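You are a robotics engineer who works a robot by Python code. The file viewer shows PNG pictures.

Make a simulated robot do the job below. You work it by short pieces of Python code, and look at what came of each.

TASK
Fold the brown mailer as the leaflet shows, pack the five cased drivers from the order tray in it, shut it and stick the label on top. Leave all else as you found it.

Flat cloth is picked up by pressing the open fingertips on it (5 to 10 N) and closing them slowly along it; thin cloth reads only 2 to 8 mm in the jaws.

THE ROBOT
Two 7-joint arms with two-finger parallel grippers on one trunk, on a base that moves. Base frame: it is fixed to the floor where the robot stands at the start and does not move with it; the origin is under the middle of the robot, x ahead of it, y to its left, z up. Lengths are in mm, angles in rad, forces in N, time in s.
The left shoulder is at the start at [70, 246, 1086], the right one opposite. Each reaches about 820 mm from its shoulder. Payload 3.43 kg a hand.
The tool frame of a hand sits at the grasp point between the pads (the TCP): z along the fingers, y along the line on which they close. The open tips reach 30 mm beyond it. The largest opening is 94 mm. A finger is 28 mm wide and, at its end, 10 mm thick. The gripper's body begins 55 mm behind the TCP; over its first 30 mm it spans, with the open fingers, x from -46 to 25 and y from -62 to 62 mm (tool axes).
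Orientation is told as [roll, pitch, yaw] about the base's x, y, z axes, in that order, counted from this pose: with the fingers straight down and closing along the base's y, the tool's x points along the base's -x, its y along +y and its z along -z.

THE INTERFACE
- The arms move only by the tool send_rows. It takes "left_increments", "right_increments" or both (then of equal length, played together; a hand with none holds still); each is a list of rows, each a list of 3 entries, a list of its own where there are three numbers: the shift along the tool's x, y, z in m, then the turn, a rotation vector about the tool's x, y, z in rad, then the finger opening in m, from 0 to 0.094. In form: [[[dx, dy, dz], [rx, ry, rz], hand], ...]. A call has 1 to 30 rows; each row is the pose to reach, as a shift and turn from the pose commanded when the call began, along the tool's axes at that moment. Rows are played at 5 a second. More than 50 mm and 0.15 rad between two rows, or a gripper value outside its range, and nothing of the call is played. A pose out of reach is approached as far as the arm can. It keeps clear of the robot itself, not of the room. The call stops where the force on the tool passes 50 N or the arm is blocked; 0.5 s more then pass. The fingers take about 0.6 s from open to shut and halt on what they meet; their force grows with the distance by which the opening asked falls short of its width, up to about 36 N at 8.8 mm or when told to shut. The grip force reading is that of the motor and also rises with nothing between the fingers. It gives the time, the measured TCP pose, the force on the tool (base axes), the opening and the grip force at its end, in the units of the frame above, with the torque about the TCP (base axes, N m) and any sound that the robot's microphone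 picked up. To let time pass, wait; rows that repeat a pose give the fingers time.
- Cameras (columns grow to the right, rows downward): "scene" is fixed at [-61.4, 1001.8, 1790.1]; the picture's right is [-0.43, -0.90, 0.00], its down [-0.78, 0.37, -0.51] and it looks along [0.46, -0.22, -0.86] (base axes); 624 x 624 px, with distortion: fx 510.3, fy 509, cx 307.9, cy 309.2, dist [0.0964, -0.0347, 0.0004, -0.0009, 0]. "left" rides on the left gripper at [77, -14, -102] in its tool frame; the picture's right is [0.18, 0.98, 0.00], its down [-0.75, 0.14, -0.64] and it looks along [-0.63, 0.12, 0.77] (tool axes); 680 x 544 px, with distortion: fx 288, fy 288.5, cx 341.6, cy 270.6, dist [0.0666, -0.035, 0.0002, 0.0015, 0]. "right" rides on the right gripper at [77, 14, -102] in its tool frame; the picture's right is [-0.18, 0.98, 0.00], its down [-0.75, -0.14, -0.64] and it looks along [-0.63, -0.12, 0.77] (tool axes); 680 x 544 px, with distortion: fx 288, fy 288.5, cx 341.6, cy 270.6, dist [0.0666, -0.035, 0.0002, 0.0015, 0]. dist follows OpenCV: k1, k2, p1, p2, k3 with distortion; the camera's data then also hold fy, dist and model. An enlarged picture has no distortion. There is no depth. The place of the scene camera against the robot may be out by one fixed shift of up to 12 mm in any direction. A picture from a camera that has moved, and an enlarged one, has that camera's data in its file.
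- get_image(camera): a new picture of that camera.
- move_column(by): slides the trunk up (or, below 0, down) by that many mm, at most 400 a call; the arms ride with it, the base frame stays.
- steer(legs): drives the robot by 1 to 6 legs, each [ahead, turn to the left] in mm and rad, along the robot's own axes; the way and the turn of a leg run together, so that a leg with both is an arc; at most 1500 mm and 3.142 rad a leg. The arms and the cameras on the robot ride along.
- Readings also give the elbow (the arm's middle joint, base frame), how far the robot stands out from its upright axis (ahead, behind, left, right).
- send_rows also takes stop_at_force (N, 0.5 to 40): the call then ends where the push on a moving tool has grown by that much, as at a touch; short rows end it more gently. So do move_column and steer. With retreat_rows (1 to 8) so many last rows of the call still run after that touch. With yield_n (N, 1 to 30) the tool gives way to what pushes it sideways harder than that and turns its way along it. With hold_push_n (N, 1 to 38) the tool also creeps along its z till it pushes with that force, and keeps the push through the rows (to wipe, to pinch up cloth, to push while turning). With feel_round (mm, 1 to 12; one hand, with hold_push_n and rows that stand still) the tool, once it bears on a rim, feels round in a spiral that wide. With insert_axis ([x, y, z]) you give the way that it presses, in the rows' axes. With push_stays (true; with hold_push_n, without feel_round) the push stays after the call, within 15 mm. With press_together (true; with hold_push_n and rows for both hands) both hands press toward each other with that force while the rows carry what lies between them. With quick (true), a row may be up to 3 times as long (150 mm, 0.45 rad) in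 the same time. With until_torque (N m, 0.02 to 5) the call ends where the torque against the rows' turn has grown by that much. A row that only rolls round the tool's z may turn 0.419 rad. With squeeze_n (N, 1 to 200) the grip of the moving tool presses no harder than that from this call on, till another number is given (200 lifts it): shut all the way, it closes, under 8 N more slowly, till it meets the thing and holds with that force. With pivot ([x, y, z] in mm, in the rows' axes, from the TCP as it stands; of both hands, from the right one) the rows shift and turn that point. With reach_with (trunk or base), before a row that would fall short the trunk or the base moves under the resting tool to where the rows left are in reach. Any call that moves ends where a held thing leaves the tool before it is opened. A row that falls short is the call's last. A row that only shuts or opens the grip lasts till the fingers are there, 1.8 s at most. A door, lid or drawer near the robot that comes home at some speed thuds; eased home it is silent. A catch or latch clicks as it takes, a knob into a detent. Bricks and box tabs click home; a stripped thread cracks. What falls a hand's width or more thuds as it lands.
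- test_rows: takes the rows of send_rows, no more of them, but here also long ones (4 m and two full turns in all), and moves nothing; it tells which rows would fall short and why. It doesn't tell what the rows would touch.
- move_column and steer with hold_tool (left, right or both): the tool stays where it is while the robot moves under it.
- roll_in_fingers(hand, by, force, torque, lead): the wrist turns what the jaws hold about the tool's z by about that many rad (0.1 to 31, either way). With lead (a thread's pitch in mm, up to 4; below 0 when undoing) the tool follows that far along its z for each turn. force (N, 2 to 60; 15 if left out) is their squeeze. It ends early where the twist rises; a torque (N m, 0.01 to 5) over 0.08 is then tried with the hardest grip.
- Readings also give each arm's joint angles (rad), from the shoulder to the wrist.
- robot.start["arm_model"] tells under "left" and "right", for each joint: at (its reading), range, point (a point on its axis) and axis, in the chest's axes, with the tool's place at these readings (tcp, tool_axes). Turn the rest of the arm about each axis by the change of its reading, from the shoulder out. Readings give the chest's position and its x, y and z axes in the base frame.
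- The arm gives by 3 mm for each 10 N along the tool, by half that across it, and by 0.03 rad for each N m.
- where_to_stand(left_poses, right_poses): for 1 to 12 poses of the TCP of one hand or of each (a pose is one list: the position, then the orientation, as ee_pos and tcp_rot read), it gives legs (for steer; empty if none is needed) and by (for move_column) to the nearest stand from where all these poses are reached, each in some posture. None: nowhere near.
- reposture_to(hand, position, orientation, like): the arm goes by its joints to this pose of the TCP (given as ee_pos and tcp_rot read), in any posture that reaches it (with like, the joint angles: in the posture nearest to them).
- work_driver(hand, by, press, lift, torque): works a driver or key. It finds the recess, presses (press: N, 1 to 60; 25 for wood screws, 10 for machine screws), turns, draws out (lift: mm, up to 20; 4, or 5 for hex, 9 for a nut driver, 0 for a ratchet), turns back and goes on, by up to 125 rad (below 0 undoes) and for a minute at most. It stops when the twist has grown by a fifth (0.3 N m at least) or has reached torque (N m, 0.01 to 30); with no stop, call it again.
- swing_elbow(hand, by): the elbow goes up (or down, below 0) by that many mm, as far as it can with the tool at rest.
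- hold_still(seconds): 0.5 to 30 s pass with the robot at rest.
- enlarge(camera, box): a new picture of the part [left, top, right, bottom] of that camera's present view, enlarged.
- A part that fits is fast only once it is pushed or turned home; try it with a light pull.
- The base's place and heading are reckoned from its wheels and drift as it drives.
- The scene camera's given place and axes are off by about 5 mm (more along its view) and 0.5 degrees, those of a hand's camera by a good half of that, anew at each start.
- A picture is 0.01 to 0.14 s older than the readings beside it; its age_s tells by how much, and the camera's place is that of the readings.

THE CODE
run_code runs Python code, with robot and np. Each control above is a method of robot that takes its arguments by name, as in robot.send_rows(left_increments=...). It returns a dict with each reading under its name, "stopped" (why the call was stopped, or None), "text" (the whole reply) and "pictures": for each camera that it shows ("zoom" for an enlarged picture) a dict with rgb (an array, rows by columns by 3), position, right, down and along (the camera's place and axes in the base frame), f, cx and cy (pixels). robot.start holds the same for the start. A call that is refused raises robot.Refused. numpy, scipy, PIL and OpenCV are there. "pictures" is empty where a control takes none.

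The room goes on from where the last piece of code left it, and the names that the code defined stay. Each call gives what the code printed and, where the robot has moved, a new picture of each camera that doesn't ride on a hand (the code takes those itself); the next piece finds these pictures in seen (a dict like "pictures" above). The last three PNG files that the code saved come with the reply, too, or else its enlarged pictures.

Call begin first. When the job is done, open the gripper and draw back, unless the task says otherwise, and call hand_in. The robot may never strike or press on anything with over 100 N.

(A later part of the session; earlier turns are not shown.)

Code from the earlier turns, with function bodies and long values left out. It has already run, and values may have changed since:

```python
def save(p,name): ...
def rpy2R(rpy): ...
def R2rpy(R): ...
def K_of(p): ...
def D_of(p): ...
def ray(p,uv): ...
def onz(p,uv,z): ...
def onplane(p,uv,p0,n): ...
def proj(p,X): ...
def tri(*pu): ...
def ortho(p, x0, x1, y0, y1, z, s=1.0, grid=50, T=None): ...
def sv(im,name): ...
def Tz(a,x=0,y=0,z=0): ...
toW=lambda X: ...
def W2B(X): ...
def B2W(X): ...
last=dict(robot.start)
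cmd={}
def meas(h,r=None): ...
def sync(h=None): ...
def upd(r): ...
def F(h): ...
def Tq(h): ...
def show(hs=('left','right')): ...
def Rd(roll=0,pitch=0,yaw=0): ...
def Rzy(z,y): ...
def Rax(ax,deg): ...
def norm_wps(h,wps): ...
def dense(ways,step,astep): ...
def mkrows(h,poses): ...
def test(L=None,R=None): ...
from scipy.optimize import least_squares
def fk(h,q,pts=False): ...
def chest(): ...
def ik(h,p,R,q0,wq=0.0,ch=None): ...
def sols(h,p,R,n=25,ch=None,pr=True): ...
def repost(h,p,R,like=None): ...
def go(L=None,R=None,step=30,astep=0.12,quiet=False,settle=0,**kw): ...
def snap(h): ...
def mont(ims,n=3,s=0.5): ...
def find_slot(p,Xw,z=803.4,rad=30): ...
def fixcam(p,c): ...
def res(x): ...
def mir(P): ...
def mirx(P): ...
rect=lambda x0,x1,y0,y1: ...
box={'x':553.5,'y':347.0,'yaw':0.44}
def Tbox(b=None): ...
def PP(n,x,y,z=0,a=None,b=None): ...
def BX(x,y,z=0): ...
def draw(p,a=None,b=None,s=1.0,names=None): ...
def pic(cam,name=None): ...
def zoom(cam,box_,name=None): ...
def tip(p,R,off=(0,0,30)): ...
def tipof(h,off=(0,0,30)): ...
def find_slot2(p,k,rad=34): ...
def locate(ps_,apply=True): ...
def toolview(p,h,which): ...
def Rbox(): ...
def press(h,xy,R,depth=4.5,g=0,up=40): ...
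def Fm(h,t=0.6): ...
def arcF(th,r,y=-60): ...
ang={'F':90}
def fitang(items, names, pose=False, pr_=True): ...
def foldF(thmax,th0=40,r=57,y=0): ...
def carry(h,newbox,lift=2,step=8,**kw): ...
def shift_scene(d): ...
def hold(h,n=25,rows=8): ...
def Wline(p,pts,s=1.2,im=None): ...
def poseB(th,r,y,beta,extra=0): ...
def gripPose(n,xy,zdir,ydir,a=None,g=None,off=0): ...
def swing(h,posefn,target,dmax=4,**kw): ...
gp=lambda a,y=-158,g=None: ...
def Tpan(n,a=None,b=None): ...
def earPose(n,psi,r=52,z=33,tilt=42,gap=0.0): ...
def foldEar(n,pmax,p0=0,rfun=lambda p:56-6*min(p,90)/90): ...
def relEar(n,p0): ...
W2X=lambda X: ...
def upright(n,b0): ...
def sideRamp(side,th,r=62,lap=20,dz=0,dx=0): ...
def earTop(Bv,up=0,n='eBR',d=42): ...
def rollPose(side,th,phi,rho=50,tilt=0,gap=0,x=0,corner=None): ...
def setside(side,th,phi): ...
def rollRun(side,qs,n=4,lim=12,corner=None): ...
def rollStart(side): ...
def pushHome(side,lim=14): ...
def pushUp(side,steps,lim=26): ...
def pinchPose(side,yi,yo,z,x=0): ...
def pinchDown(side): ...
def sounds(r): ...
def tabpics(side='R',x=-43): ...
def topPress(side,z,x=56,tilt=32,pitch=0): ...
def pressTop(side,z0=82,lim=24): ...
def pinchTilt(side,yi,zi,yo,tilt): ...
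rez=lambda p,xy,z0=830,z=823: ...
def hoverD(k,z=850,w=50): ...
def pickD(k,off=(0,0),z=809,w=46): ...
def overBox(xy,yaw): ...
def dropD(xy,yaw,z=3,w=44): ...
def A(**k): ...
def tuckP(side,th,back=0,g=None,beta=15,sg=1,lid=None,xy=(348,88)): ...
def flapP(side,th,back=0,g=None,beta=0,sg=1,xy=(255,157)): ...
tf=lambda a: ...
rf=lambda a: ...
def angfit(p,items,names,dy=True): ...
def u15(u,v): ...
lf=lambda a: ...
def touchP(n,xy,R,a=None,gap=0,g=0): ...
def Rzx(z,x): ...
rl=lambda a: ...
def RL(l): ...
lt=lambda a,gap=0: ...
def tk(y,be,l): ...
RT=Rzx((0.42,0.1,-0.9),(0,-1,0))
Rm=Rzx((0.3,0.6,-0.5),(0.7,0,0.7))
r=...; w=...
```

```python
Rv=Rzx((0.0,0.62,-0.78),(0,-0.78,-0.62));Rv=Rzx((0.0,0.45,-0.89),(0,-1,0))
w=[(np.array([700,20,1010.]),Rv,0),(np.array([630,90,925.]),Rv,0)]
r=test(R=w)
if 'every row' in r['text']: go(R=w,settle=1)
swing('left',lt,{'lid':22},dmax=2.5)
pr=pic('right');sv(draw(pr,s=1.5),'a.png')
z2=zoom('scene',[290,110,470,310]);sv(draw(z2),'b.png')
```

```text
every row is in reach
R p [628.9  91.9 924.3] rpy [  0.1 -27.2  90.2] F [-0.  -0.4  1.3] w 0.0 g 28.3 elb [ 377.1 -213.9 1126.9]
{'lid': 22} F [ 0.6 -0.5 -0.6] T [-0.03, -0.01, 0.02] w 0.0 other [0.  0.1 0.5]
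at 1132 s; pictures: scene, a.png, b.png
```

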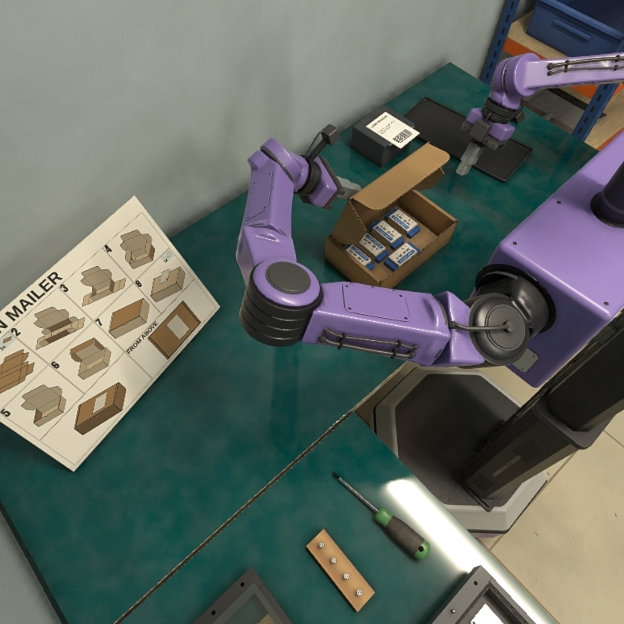

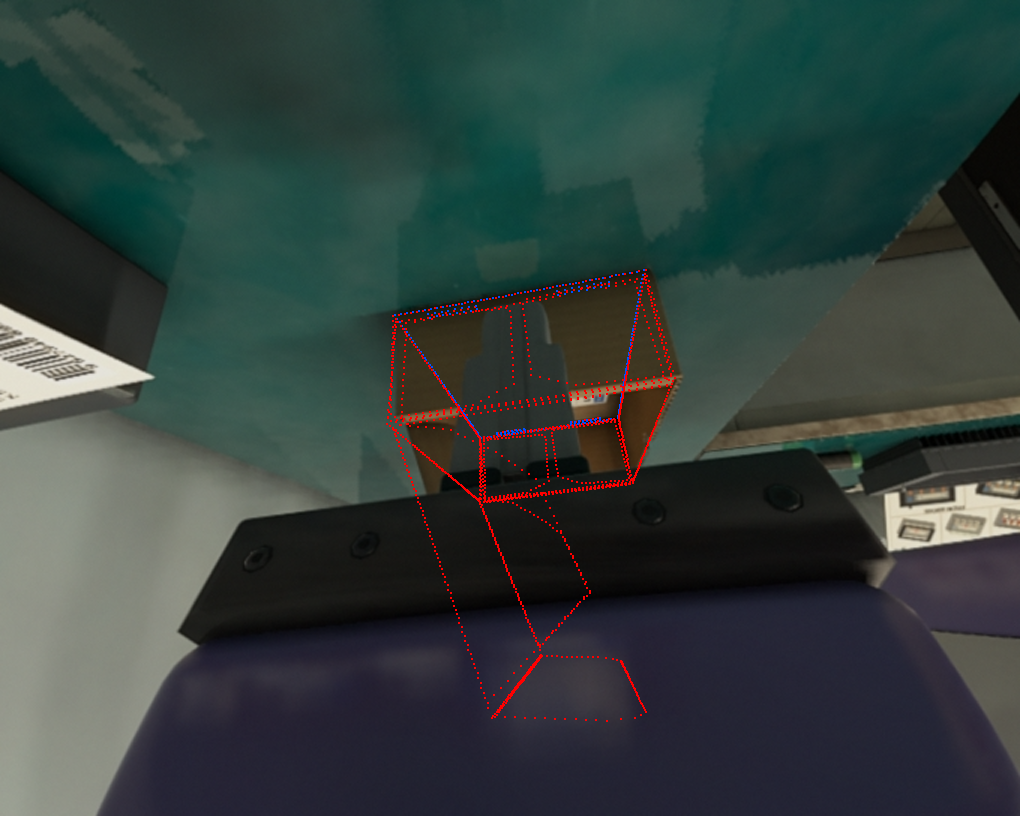

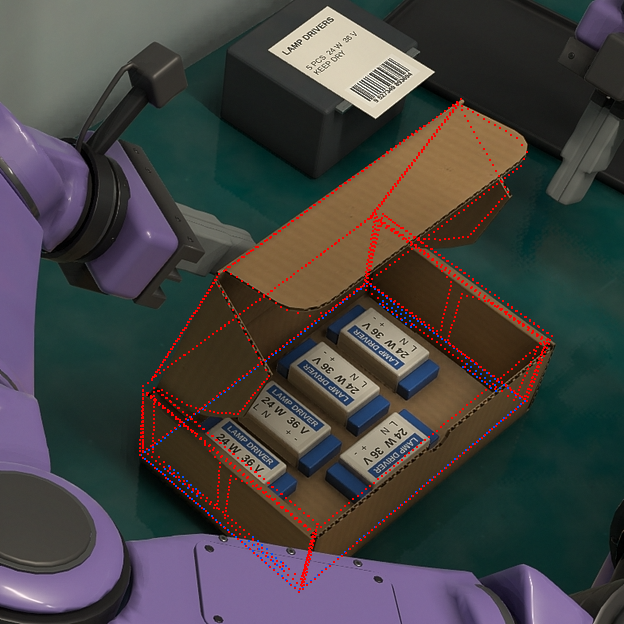

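```python
Rv=Rzx((0.0,0.62,-0.78),(0,-1,0))
w=[(np.array([640,95,975.]),Rv,60)]
r=test(R=w)
if 'every row' in r['text']: go(R=w,settle=1)
swing('left',lt,{'lid':36},dmax=2,stop_at_force=5)
pr=pic('right');sv(draw(pr,s=1.5),'a.png')
pl=pic('left');sv(draw(pl,s=1.5),'c.png')
z2=zoom('scene',[300,130,470,310]);sv(draw(z2),'b.png')
```

```text
every row is in reach
R p [641.4  94.5 976.1] rpy [  0.1 -38.6  90. ] F [ 0.3  0.1 -0.4] w 60.1 g 0.1 elb [ 364.  -215.  1136.3]
{'lid': 36} F [1.  1.4 2.2] T [-0.01, -0.03, 0.0] w 0.0 other [-0.7 -0.3 -1.1]
at 1134 s; pictures: scene, a.png, c.png, b.png
```

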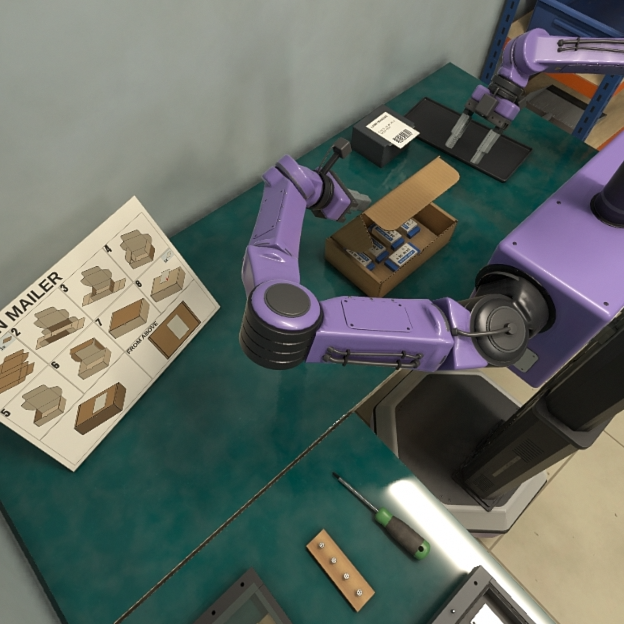

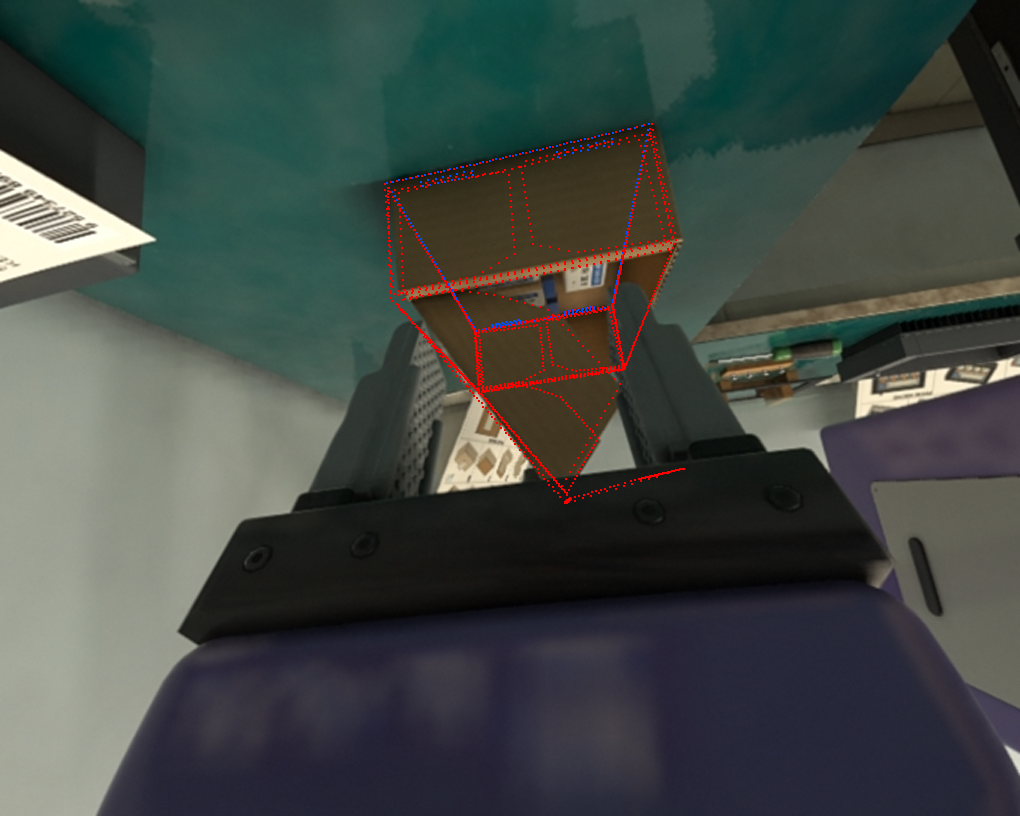

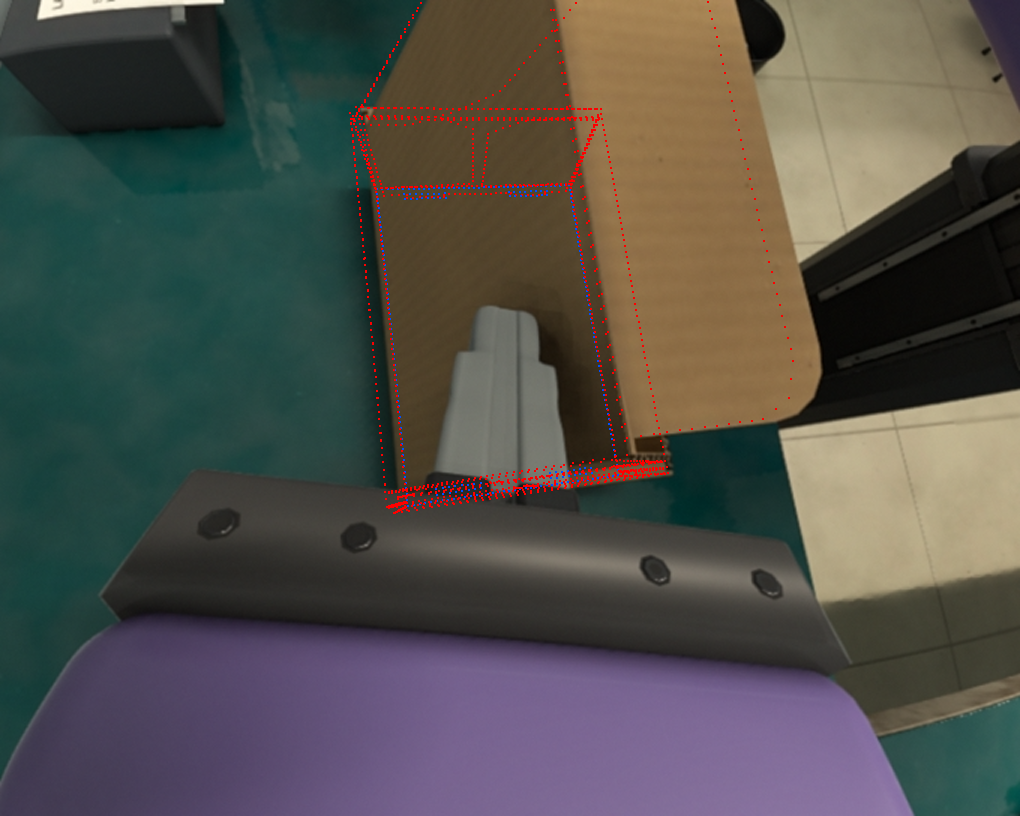

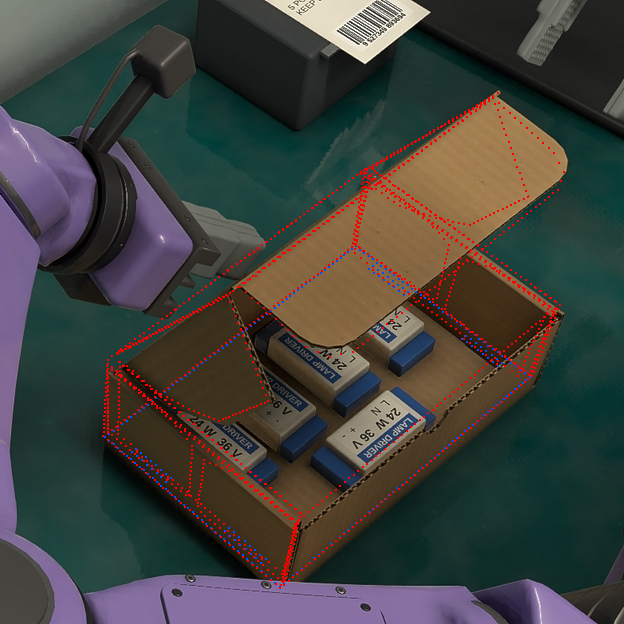

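```python
ang.update(B=90,lid=33,tuck=59);box.update(x=636.3,y=328)
lt=lambda a,gap=0:touchP('lid',(281,72),RL(a['lid']+3),A(lid=a['lid']),gap)
print(lt({'lid':33})[0],cmd['left'][0])
swing('left',lt,{'lid':44},dmax=2,stop_at_force=5)
swing('left',lt,{'lid':54},dmax=2,stop_at_force=5)
pr=pic('right');sv(draw(pr,s=1.5),'a.png')
pl=pic('left');sv(draw(pl,s=1.5),'c.png')
z2=zoom('scene',[310,140,480,310]);sv(z2['rgb'],'b.png')
```

```text
[ 666.9  422.4 1009.1] [ 672.5  422.8 1008.2]
{'lid': 44} F [1.9 0.1 2.3] T [-0.02, -0.05, 0.03] w 0.0 other [0.2 0.3 0.8]
{'lid': 54} F [ 1.8 -1.4  1.4] T [-0.06, -0.06, 0.01] w 0.0 other [-0.3 -0.7 -0.5]
at 1138 s; pictures: scene, a.png, c.png, b.png
```

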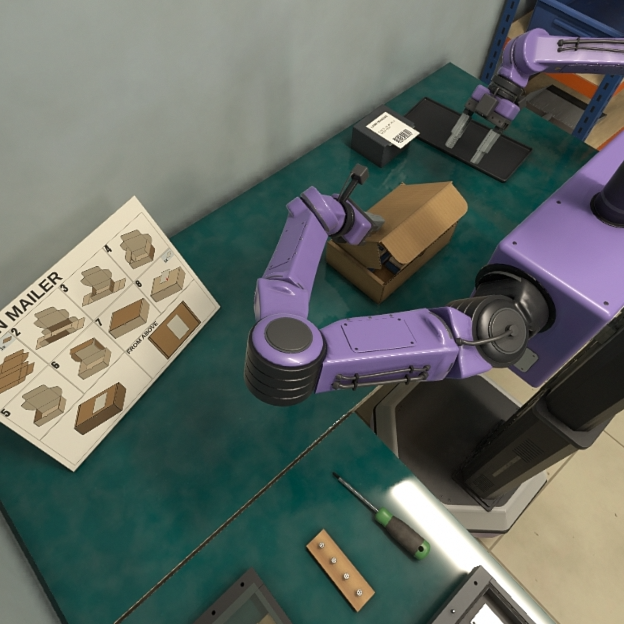

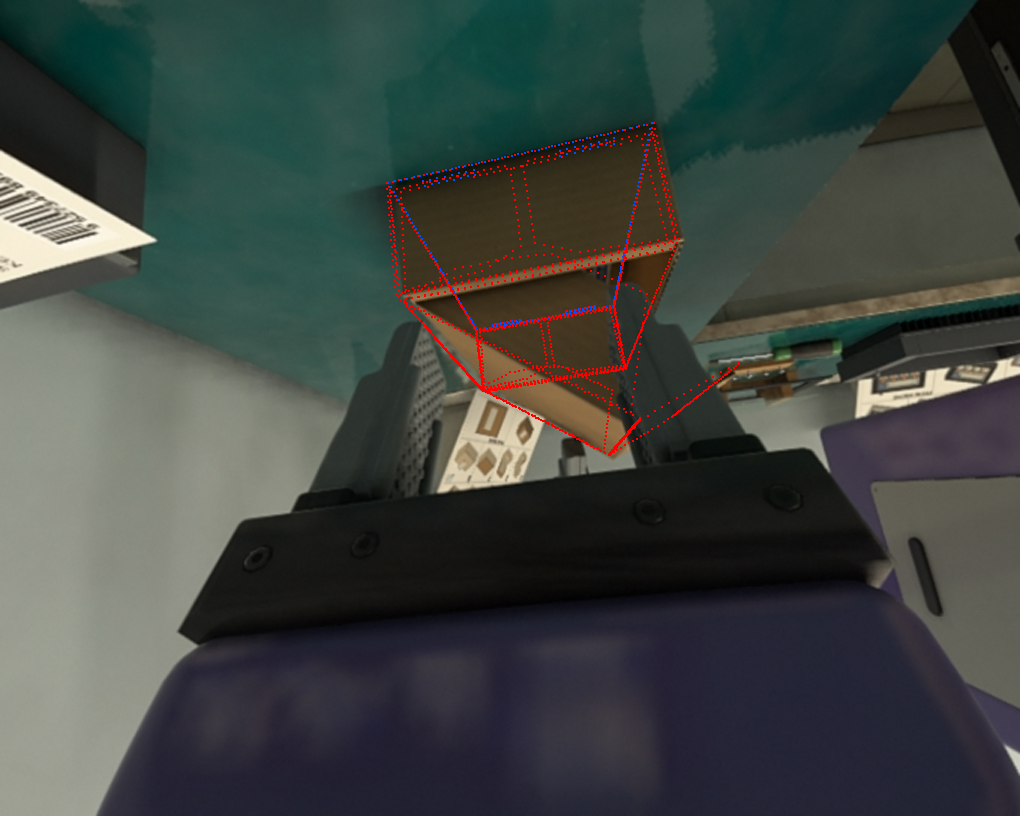

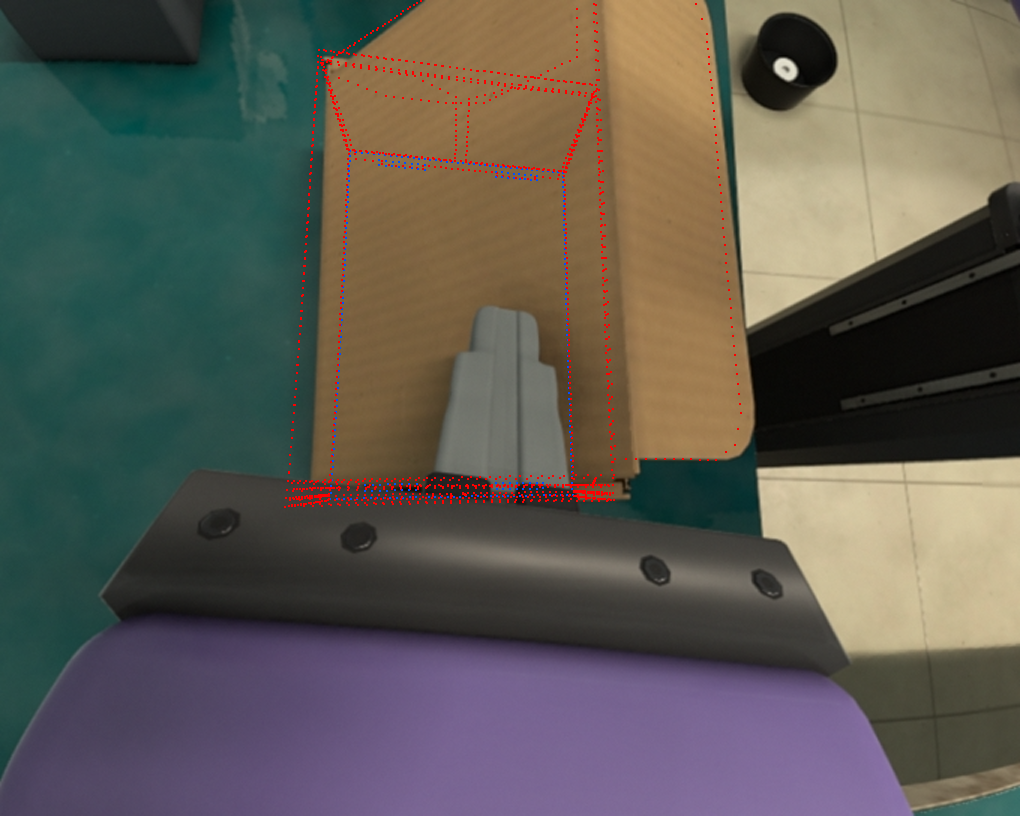

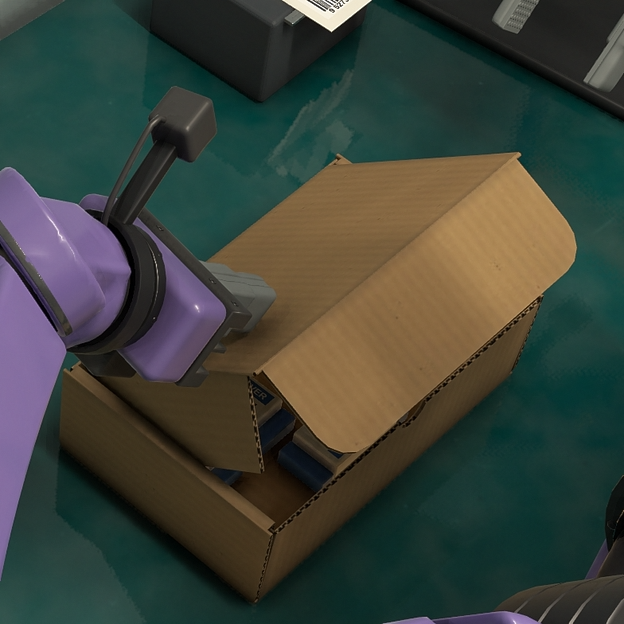

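```python
its=[(z2,(255,603),'base',(-81,127)),(z2,(272,531),'SL',(-81,201)),(z2,(64,370),'SL',(81,201)),(z2,(60,447),'base',(81,127)),
(z2,(519,154),'lid',(314,-115)),(z2,(252,373),'lid',(314,115)),(z2,(576,243),'tuck',(378,-103)),(z2,(326,450),'tuck',(378,103)),(z2,(350,452),'tuck',(384,90)),
(pl,u15(636,473),'lid',(314,115)),(pl,u15(752,432),'tuck',(384,90)),(pl,u15(332,72),'lid',(156,-115)),(pl,u15(311,482),'lid',(156,115)),
(pr,u15(680,240),'SR',(-81,-201)),(pr,u15(401,294),'SR',(81,-201)),(pr,u15(611,454),'lid',(314,115))]
fitang(its[:-1],['B','lid','tuck'],pose=True)
sv(draw(z2),'b.png');sv(draw(pl,s=1.5),'c.png')
RT=Rzx((0.42,0.06,-0.9),(0,-1,0));Rz_=Rzx((0.05,0.1,-1),(0,-1,0))
rt=lambda a,gap=0:touchP('tuck',(368,-5),RT,A(**a),gap)
wr=[(np.array([650,120,1030.]),Rz_,0),(np.array([585,235,1035.]),Rzx((0.15,0,-1),(0,-1,0)),0),(np.array([535,325,1025.]),RT,0),rt({},15)]
_=test(R=wr+[rt({'tuck':t}) for t in(60,80,104)]+[rt({'tuck':104,'lid':l}) for l in (60,68)]);print([x[0].round() for x in wr])
```

```text
{'B': np.float64(89.9), 'lid': np.float64(50.4), 'tuck': np.float64(69.0)} {'x': np.float64(627.8), 'y': np.float64(332.6), 'yaw': np.float64(0.4)} res [-3.9 -2.5 -4.2  0.6  3.  -2.   2.  -4.6 -0.2 -4.3 -1.7 -5.2 -5.6  8.5 10.2  2.2  8.4 -4.4  0.4  9.4 -5.6 -8.3 -2.   3.3 -0.9  7.1  4.8 -0.   6.5
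  1. ]
every row is in reach
[array([ 650.,  120., 1030.]), array([ 585.,  235., 1035.]), array([ 535.,  325., 1025.]), array([519., 325., 996.])]
at 1138 s; pictures: scene, b.png, c.png
```

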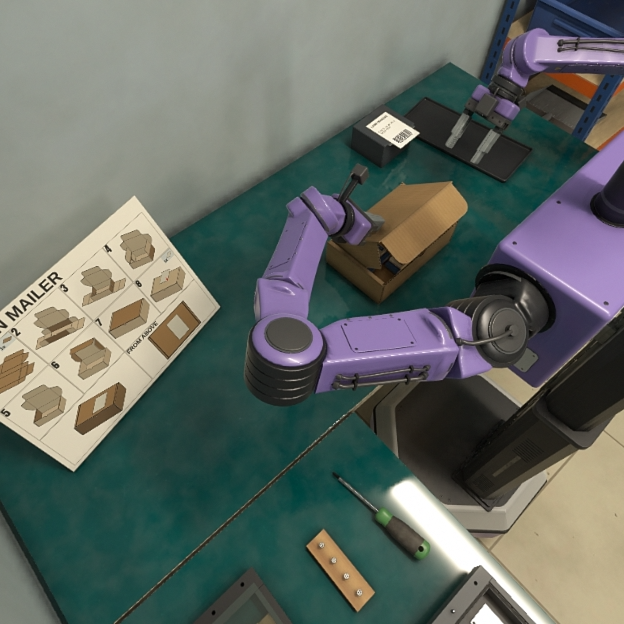

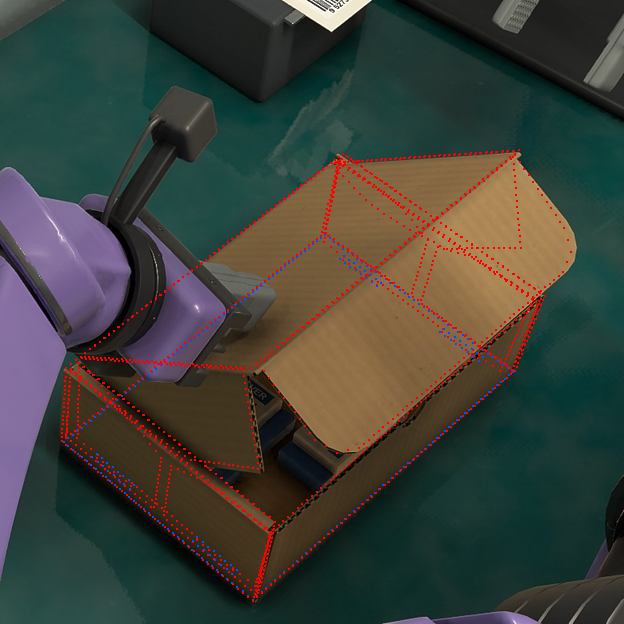

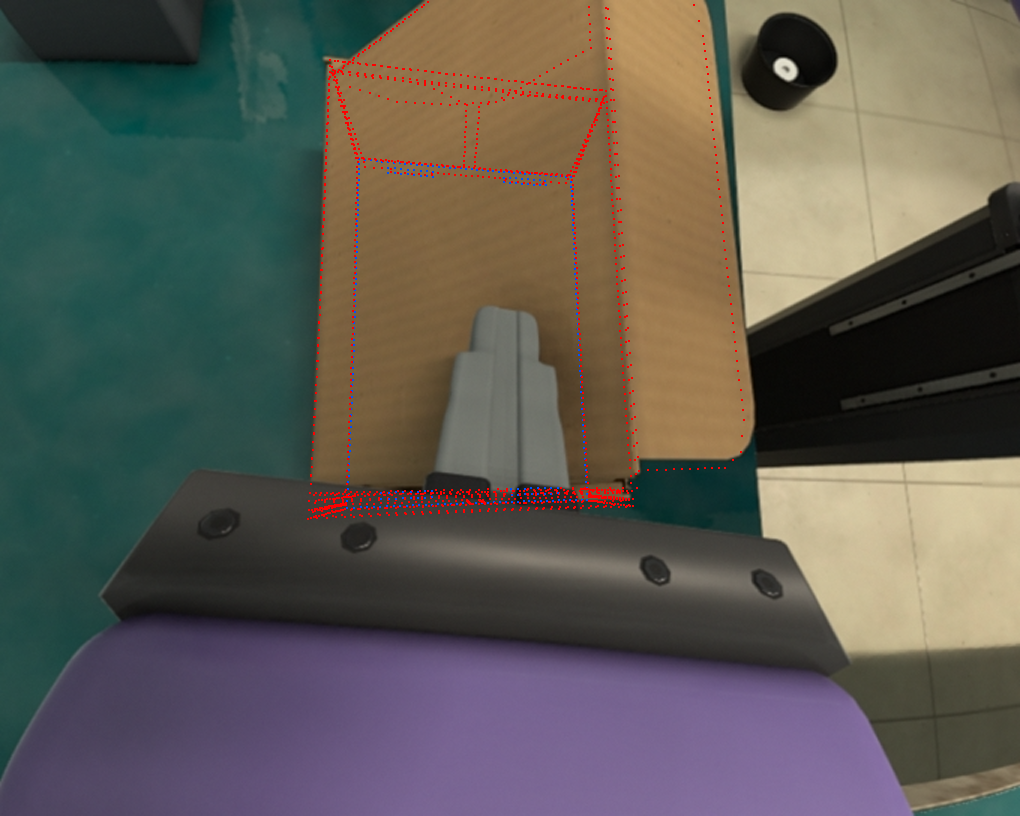

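```python
def fit2(its,names,pose=True,sc=(),apply=True):
    def mk(v):
        a=dict(ang);a.update(zip(names,v));b=dict(box);k=len(names)
        if pose: b.update(x=v[k],y=v[k+1],yaw=v[k+2])
        return a,b,np.array([v[-2],v[-1],0])
    def f(v):
        a,b,d=mk(v);o=[]
        for p,uv,n,xy in its:
            X=PP(n,*xy,a=a,b=b)
            if any(p is s for s in sc): X=X-d
            Xb=W2B(X);o.append((proj(p,Xb)[0]-np.array(uv))*np.linalg.norm(Xb-p['position'])/p['f'])
        return np.concatenate(o+[d[:2]*0.05])
    s=least_squares(f,[ang.get(n,0) for n in names]+([box['x'],box['y'],box['yaw']] if pose else [])+[0,0])
    a,b,d=mk(s.x)
    if apply: ang.update(a);box.update(b)
    print({n:round(float(a[n]),1) for n in names},{k:round(float(v),1) for k,v in b.items()},'d',d,'res mm',s.fun.round(1));return d
d=fit2(its,['B','lid','tuck'],sc=[z2])
```

```text
{'B': 90.6, 'lid': 50.0, 'tuck': 67.0} {'x': 629.4, 'y': 330.7, 'yaw': 0.4} d [ 0.9 -3.1  0. ] res mm [-3.8 -1.3 -3.8  0.6  0.5 -1.1 -0.1 -2.8 -0.5 -1.  -1.3 -1.3 -2.5  6.2  6.2  2.3  5.3 -1.4 -0.5  2.4 -2.4 -8.1 -3.1  1.3 -1.5  3.6  3.3 -0.9  3.9
  0.3  1.9  7.9  0.  -0.2]
at 1138 s; pictures: none, as the robot has not moved
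```

```python
its2=[its[i] for i in (0,1,2,3,4,5,9,11,12,13,14)]+[(pr,u15(611,454),'lid',(314,-115))]
d=fit2(its2,['B','lid'],sc=[z2])
ang['tuck']=60
sv(draw(pr,s=1.5),'a.png');sv(draw(pl,s=1.5),'c.png')
```

```text
{'B': 94.6, 'lid': 42.0} {'x': 634.1, 'y': 328.7, 'yaw': 0.8} d [ 8.8 -7.   0. ] res mm [-1.8  2.1 -1.8  3.9  1.5  2.7  1.   1.   0.9 -5.9  0.  -4.2 -3.1 -0.  -3.2 -0.1  0.3  1.8 -2.7 -1.1 -2.3  0.7 11.4 -3.6  0.4 -0.3]
at 1138 s; pictures: a.png, c.png
```

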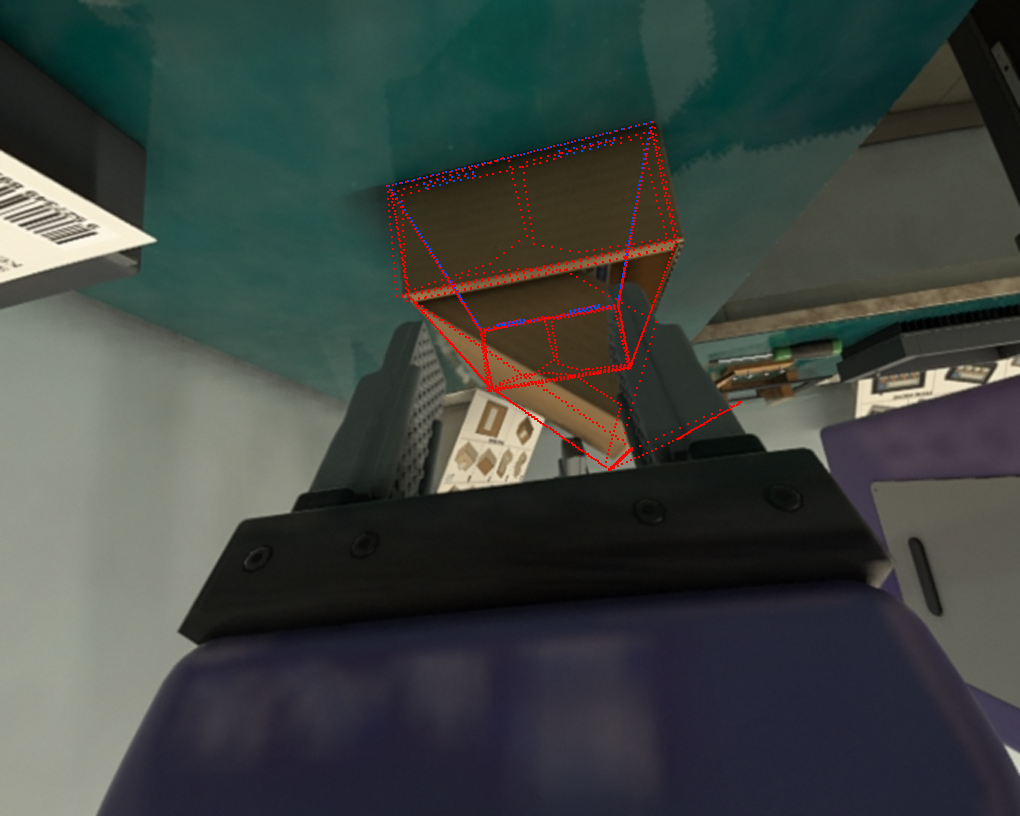

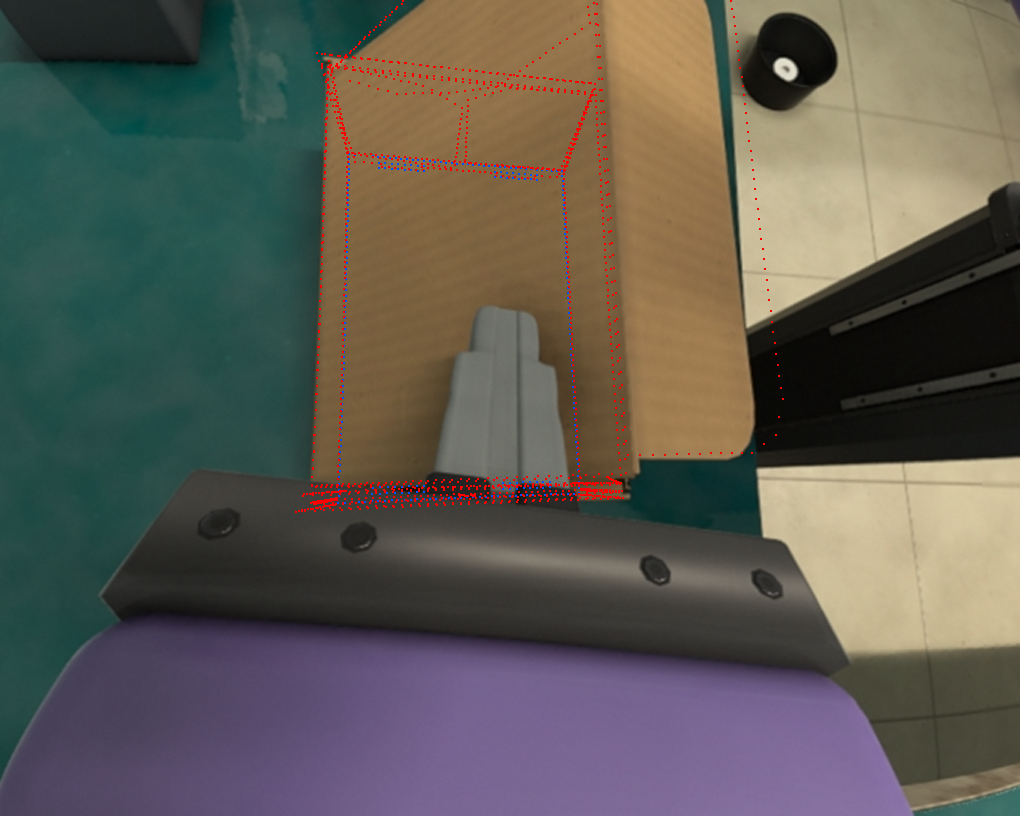

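```python
its2=[its[i] for i in (0,1,2,3,4,5,9,11,12,13,14,15)]
d=fit2(its2,['B','lid'],sc=[z2])
ang['tuck']=61
print('left tip vs lid',(np.linalg.inv(Tpan('lid'))@np.array([*tipof('left'),1])).round(1))
wr=[(np.array([650,120,1030.]),Rz_,0),(np.array([585,235,1035.]),Rzx((0.15,0,-1),(0,-1,0)),0),(np.array([535,325,1025.]),RT,0),rt({},20)]
r=test(R=wr)
if 'every row' in r['text']: go(R=wr,step=20,settle=2)
pr=pic('right');sv(draw(pr,s=1.5),'a.png')
pl=pic('left');sv(draw(pl,s=1.5),'c.png');show()
```

```text
{'B': 91.5, 'lid': 49.8} {'x': 630.7, 'y': 328.5, 'yaw': 0.7} d [ 2.6 -5.   0. ] res mm [-2.4 -1.  -2.4  0.9  1.2 -0.2  0.6 -1.9  1.3  1.   1.6  1.4  0.5 -0.2 -4.2 -0.8 -0.6  1.6  1.4 -2.1  1.1 -0.1  3.7  5.8  0.1 -0.2]
left tip vs lid [273.9  72.9 -14.8   1. ]
every row is in reach
R p [ 514.5  321.1 1006. ] rpy [-25.3  -3.4  91.3] F [-0.4 -0.6 -0.4] w 0.0 g 28.5 elb [ 579.7   13.9 1247.3]
L p [629.3 424.7 983.4] rpy [-0.1 50.4 82. ] F [1.5 0.5 1.1] w 0.0 g 28.3 elb [ 441.2  810.1 1208.3]
R p [ 514.5  321.1 1006. ] rpy [-25.3  -3.4  91.3] F [-0.4 -0.6 -0.4] w 0.0 g 28.5 elb [ 579.7   13.9 1247.3]
at 1142 s; pictures: scene, a.png, c.png
```

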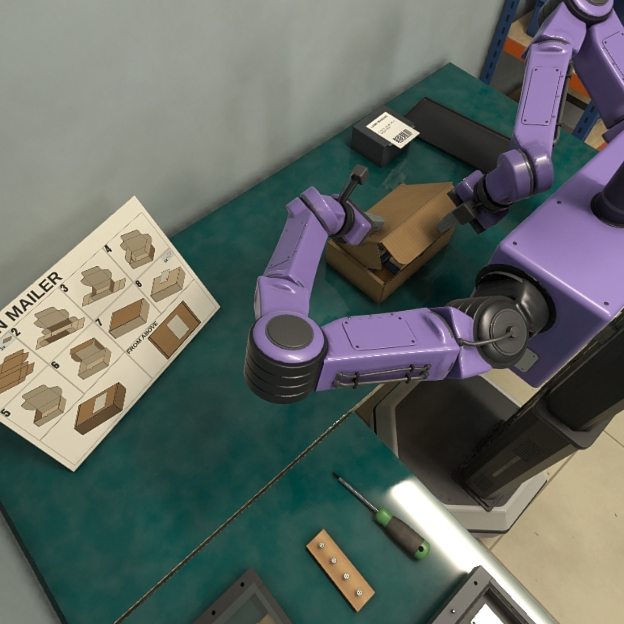

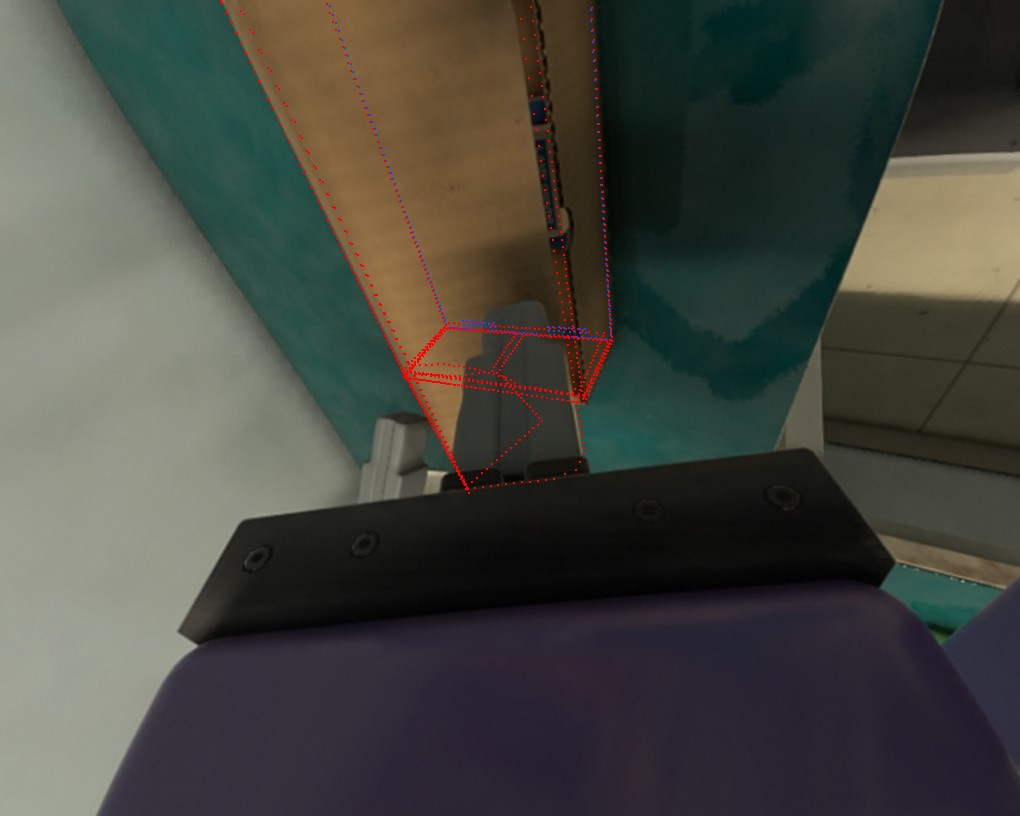

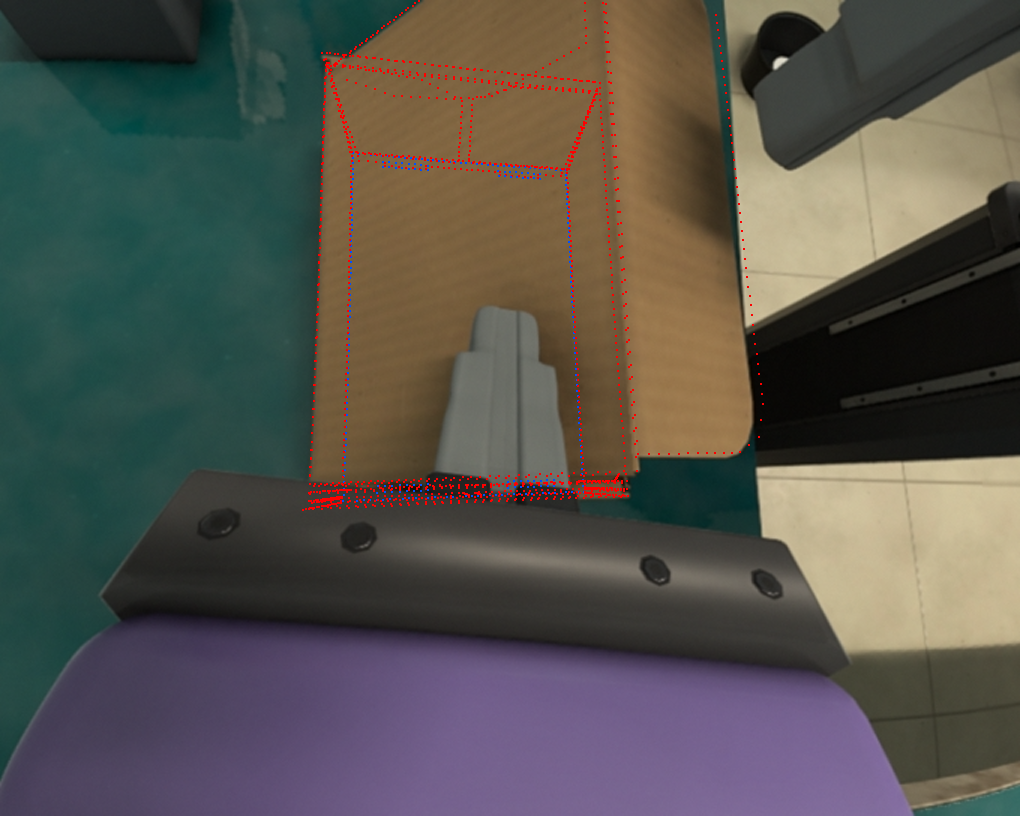

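```python
shift_scene([2.6,-5]);ang['tuck']=64
lt=lambda a,gap=1.5:touchP('lid',(274,73),RL(55),A(lid=a['lid']),gap)
print(lt({'lid':ang['lid']})[0],cmd['left'][0])
swing('left',lt,{'lid':56},dmax=2,stop_at_force=5)
go(R=rt({},6),step=8,quiet=True)
swing('right',lambda a:rt(a),{'tuck':85},dmax=3,stop_at_force=7)
pr=pic('right');sv(draw(pr,s=1.5),'a.png')
pl=pic('left');sv(draw(pl,s=1.5),'c.png')
z2=zoom('scene',[310,150,480,320]);sv(draw(z2),'b.png')
```

```text
[630.  424.4 983.8] [628.6 423.  982.8]
{'lid': 56} F [ 2.5 -0.5  1.2] T [-0.03, -0.07, 0.02] w 0.0 other [-0.3  0.6 -0.1]
{'tuck': 85} F [-2.5 -0.1  1.1] T [-0.03, 0.02, -0.02] w 0.0 other [ 0.5 -1.   0.2]
at 1147 s; pictures: scene, a.png, c.png, b.png
```

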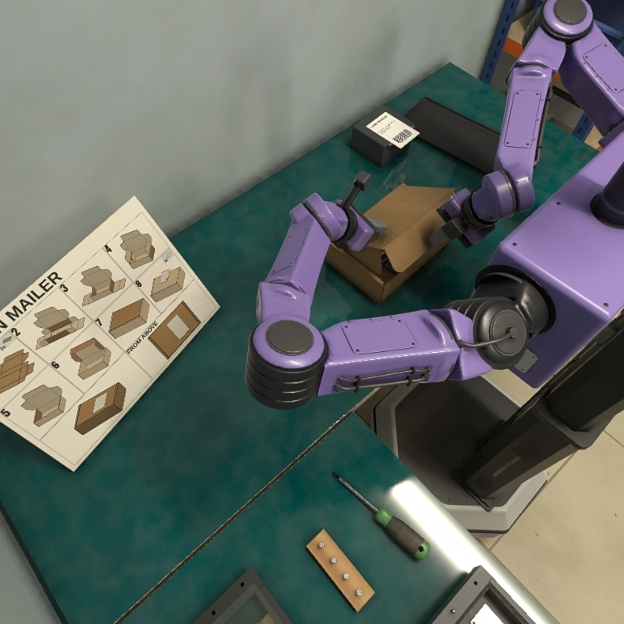

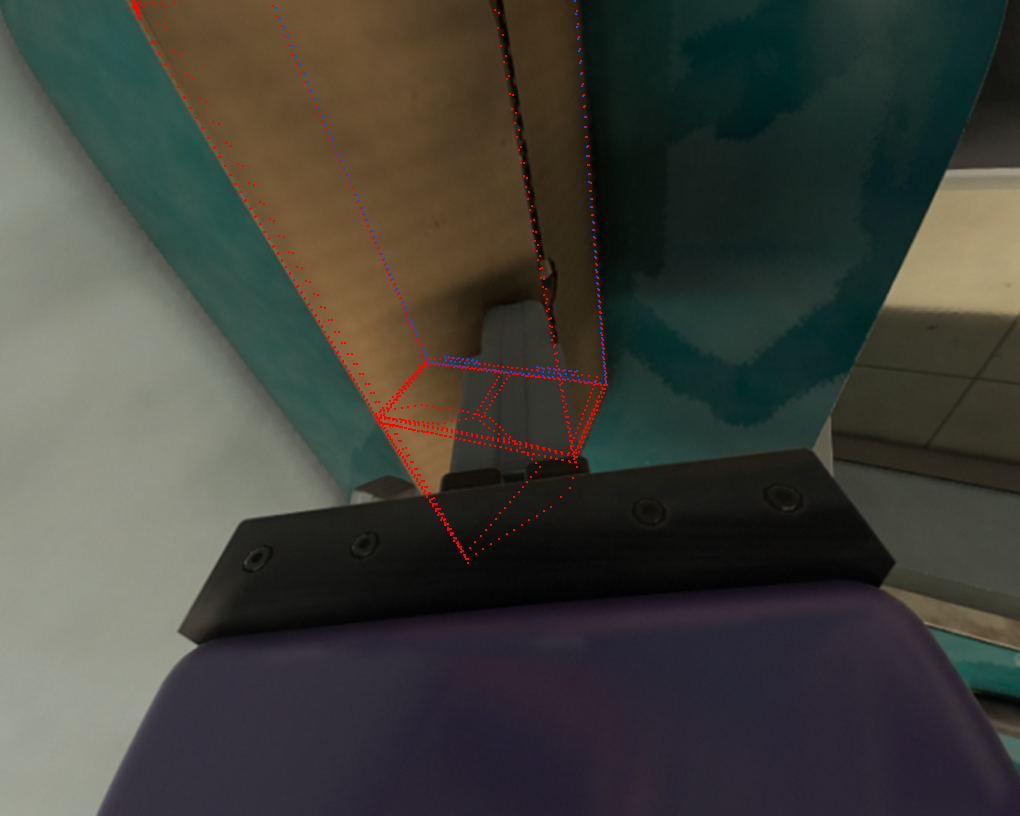

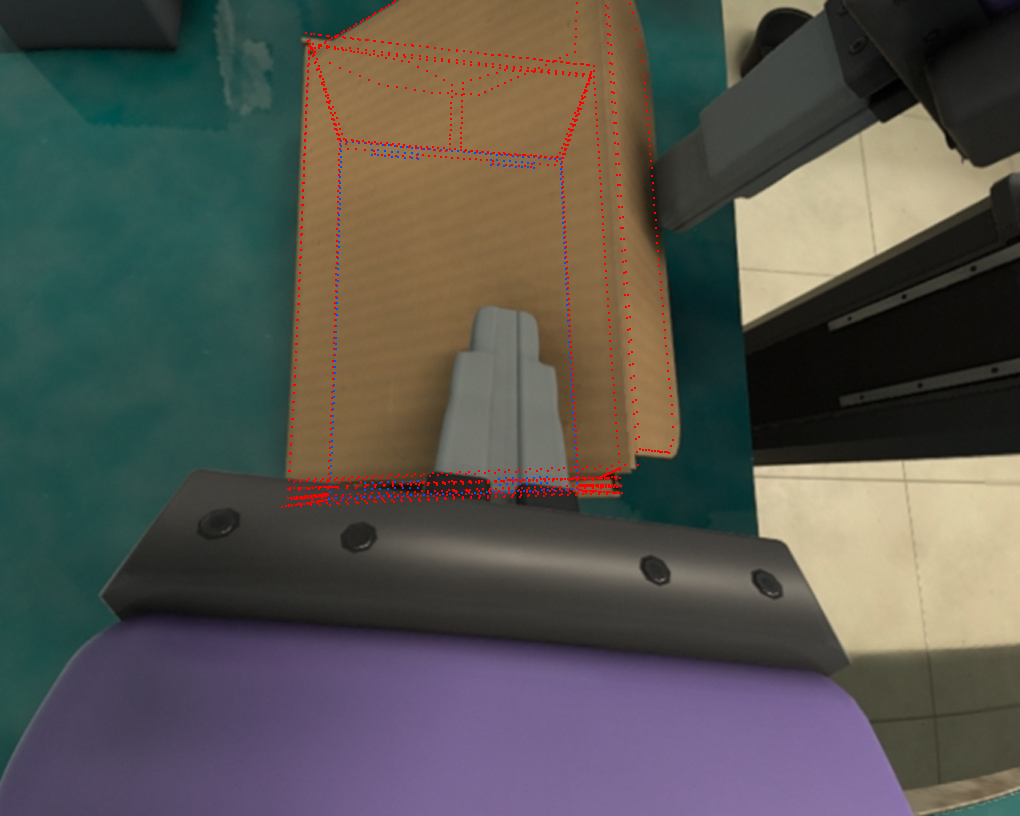

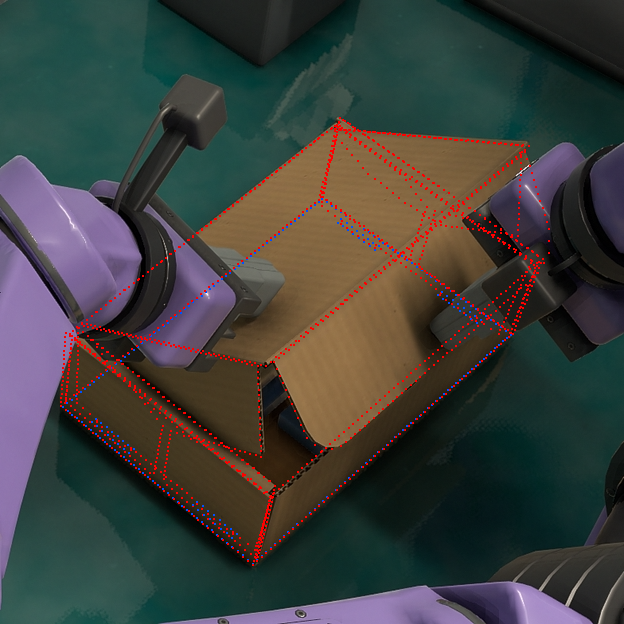

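```python
swing('right',lambda a:rt(a),{'tuck':104},dmax=3,stop_at_force=7)
def both(l,t,n=None,**kw):
    l0,t0=ang['lid'],ang['tuck'];n=n or max(1,int(np.ceil(max(abs(l-l0)/1.2,abs(t-t0)/3))))
    S=[dict(lid=l0+(l-l0)*i/n,tuck=t0+(t-t0)*i/n) for i in range(1,n+1)]
    r=go(L=[lt(a) for a in S],R=[rt(a) for a in S],settle=2,**kw);ang.update(lid=l,tuck=t)
    print('tuck tip (box)',W2X(PP('tuck',384,0)));return r
both(59,104,stop_at_force=5)
pr=pic('right');sv(draw(pr,s=1.5),'a.png')
z2=zoom('scene',[350,220,440,310]);sv(draw(z2),'b.png');sv(z2['rgb'],'c.png')
```

```text
{'tuck': 104} F [-2.8 -0.3  1.7] T [-0.03, 0.07, -0.03] w 0.0 other [-0.3 -1.3  0. ]
L p [616.4 424.8 970.4] rpy [-0.2 50.3 81.9] F [ 0.5 -0.5 -1.2] w 0.0 g 28.2 elb [ 440.3  816.6 1202.5]
R p [533.9 320.4 935.2] rpy [-25.2  -3.4  91.3] F [-2.8 -0.5  2.2] w 0.0 g 28.0 elb [ 595.2   17.5 1198.5]
tuck tip (box) [-77.9  -0.   86.4]
at 1150 s; pictures: scene, a.png, b.png, c.png
```

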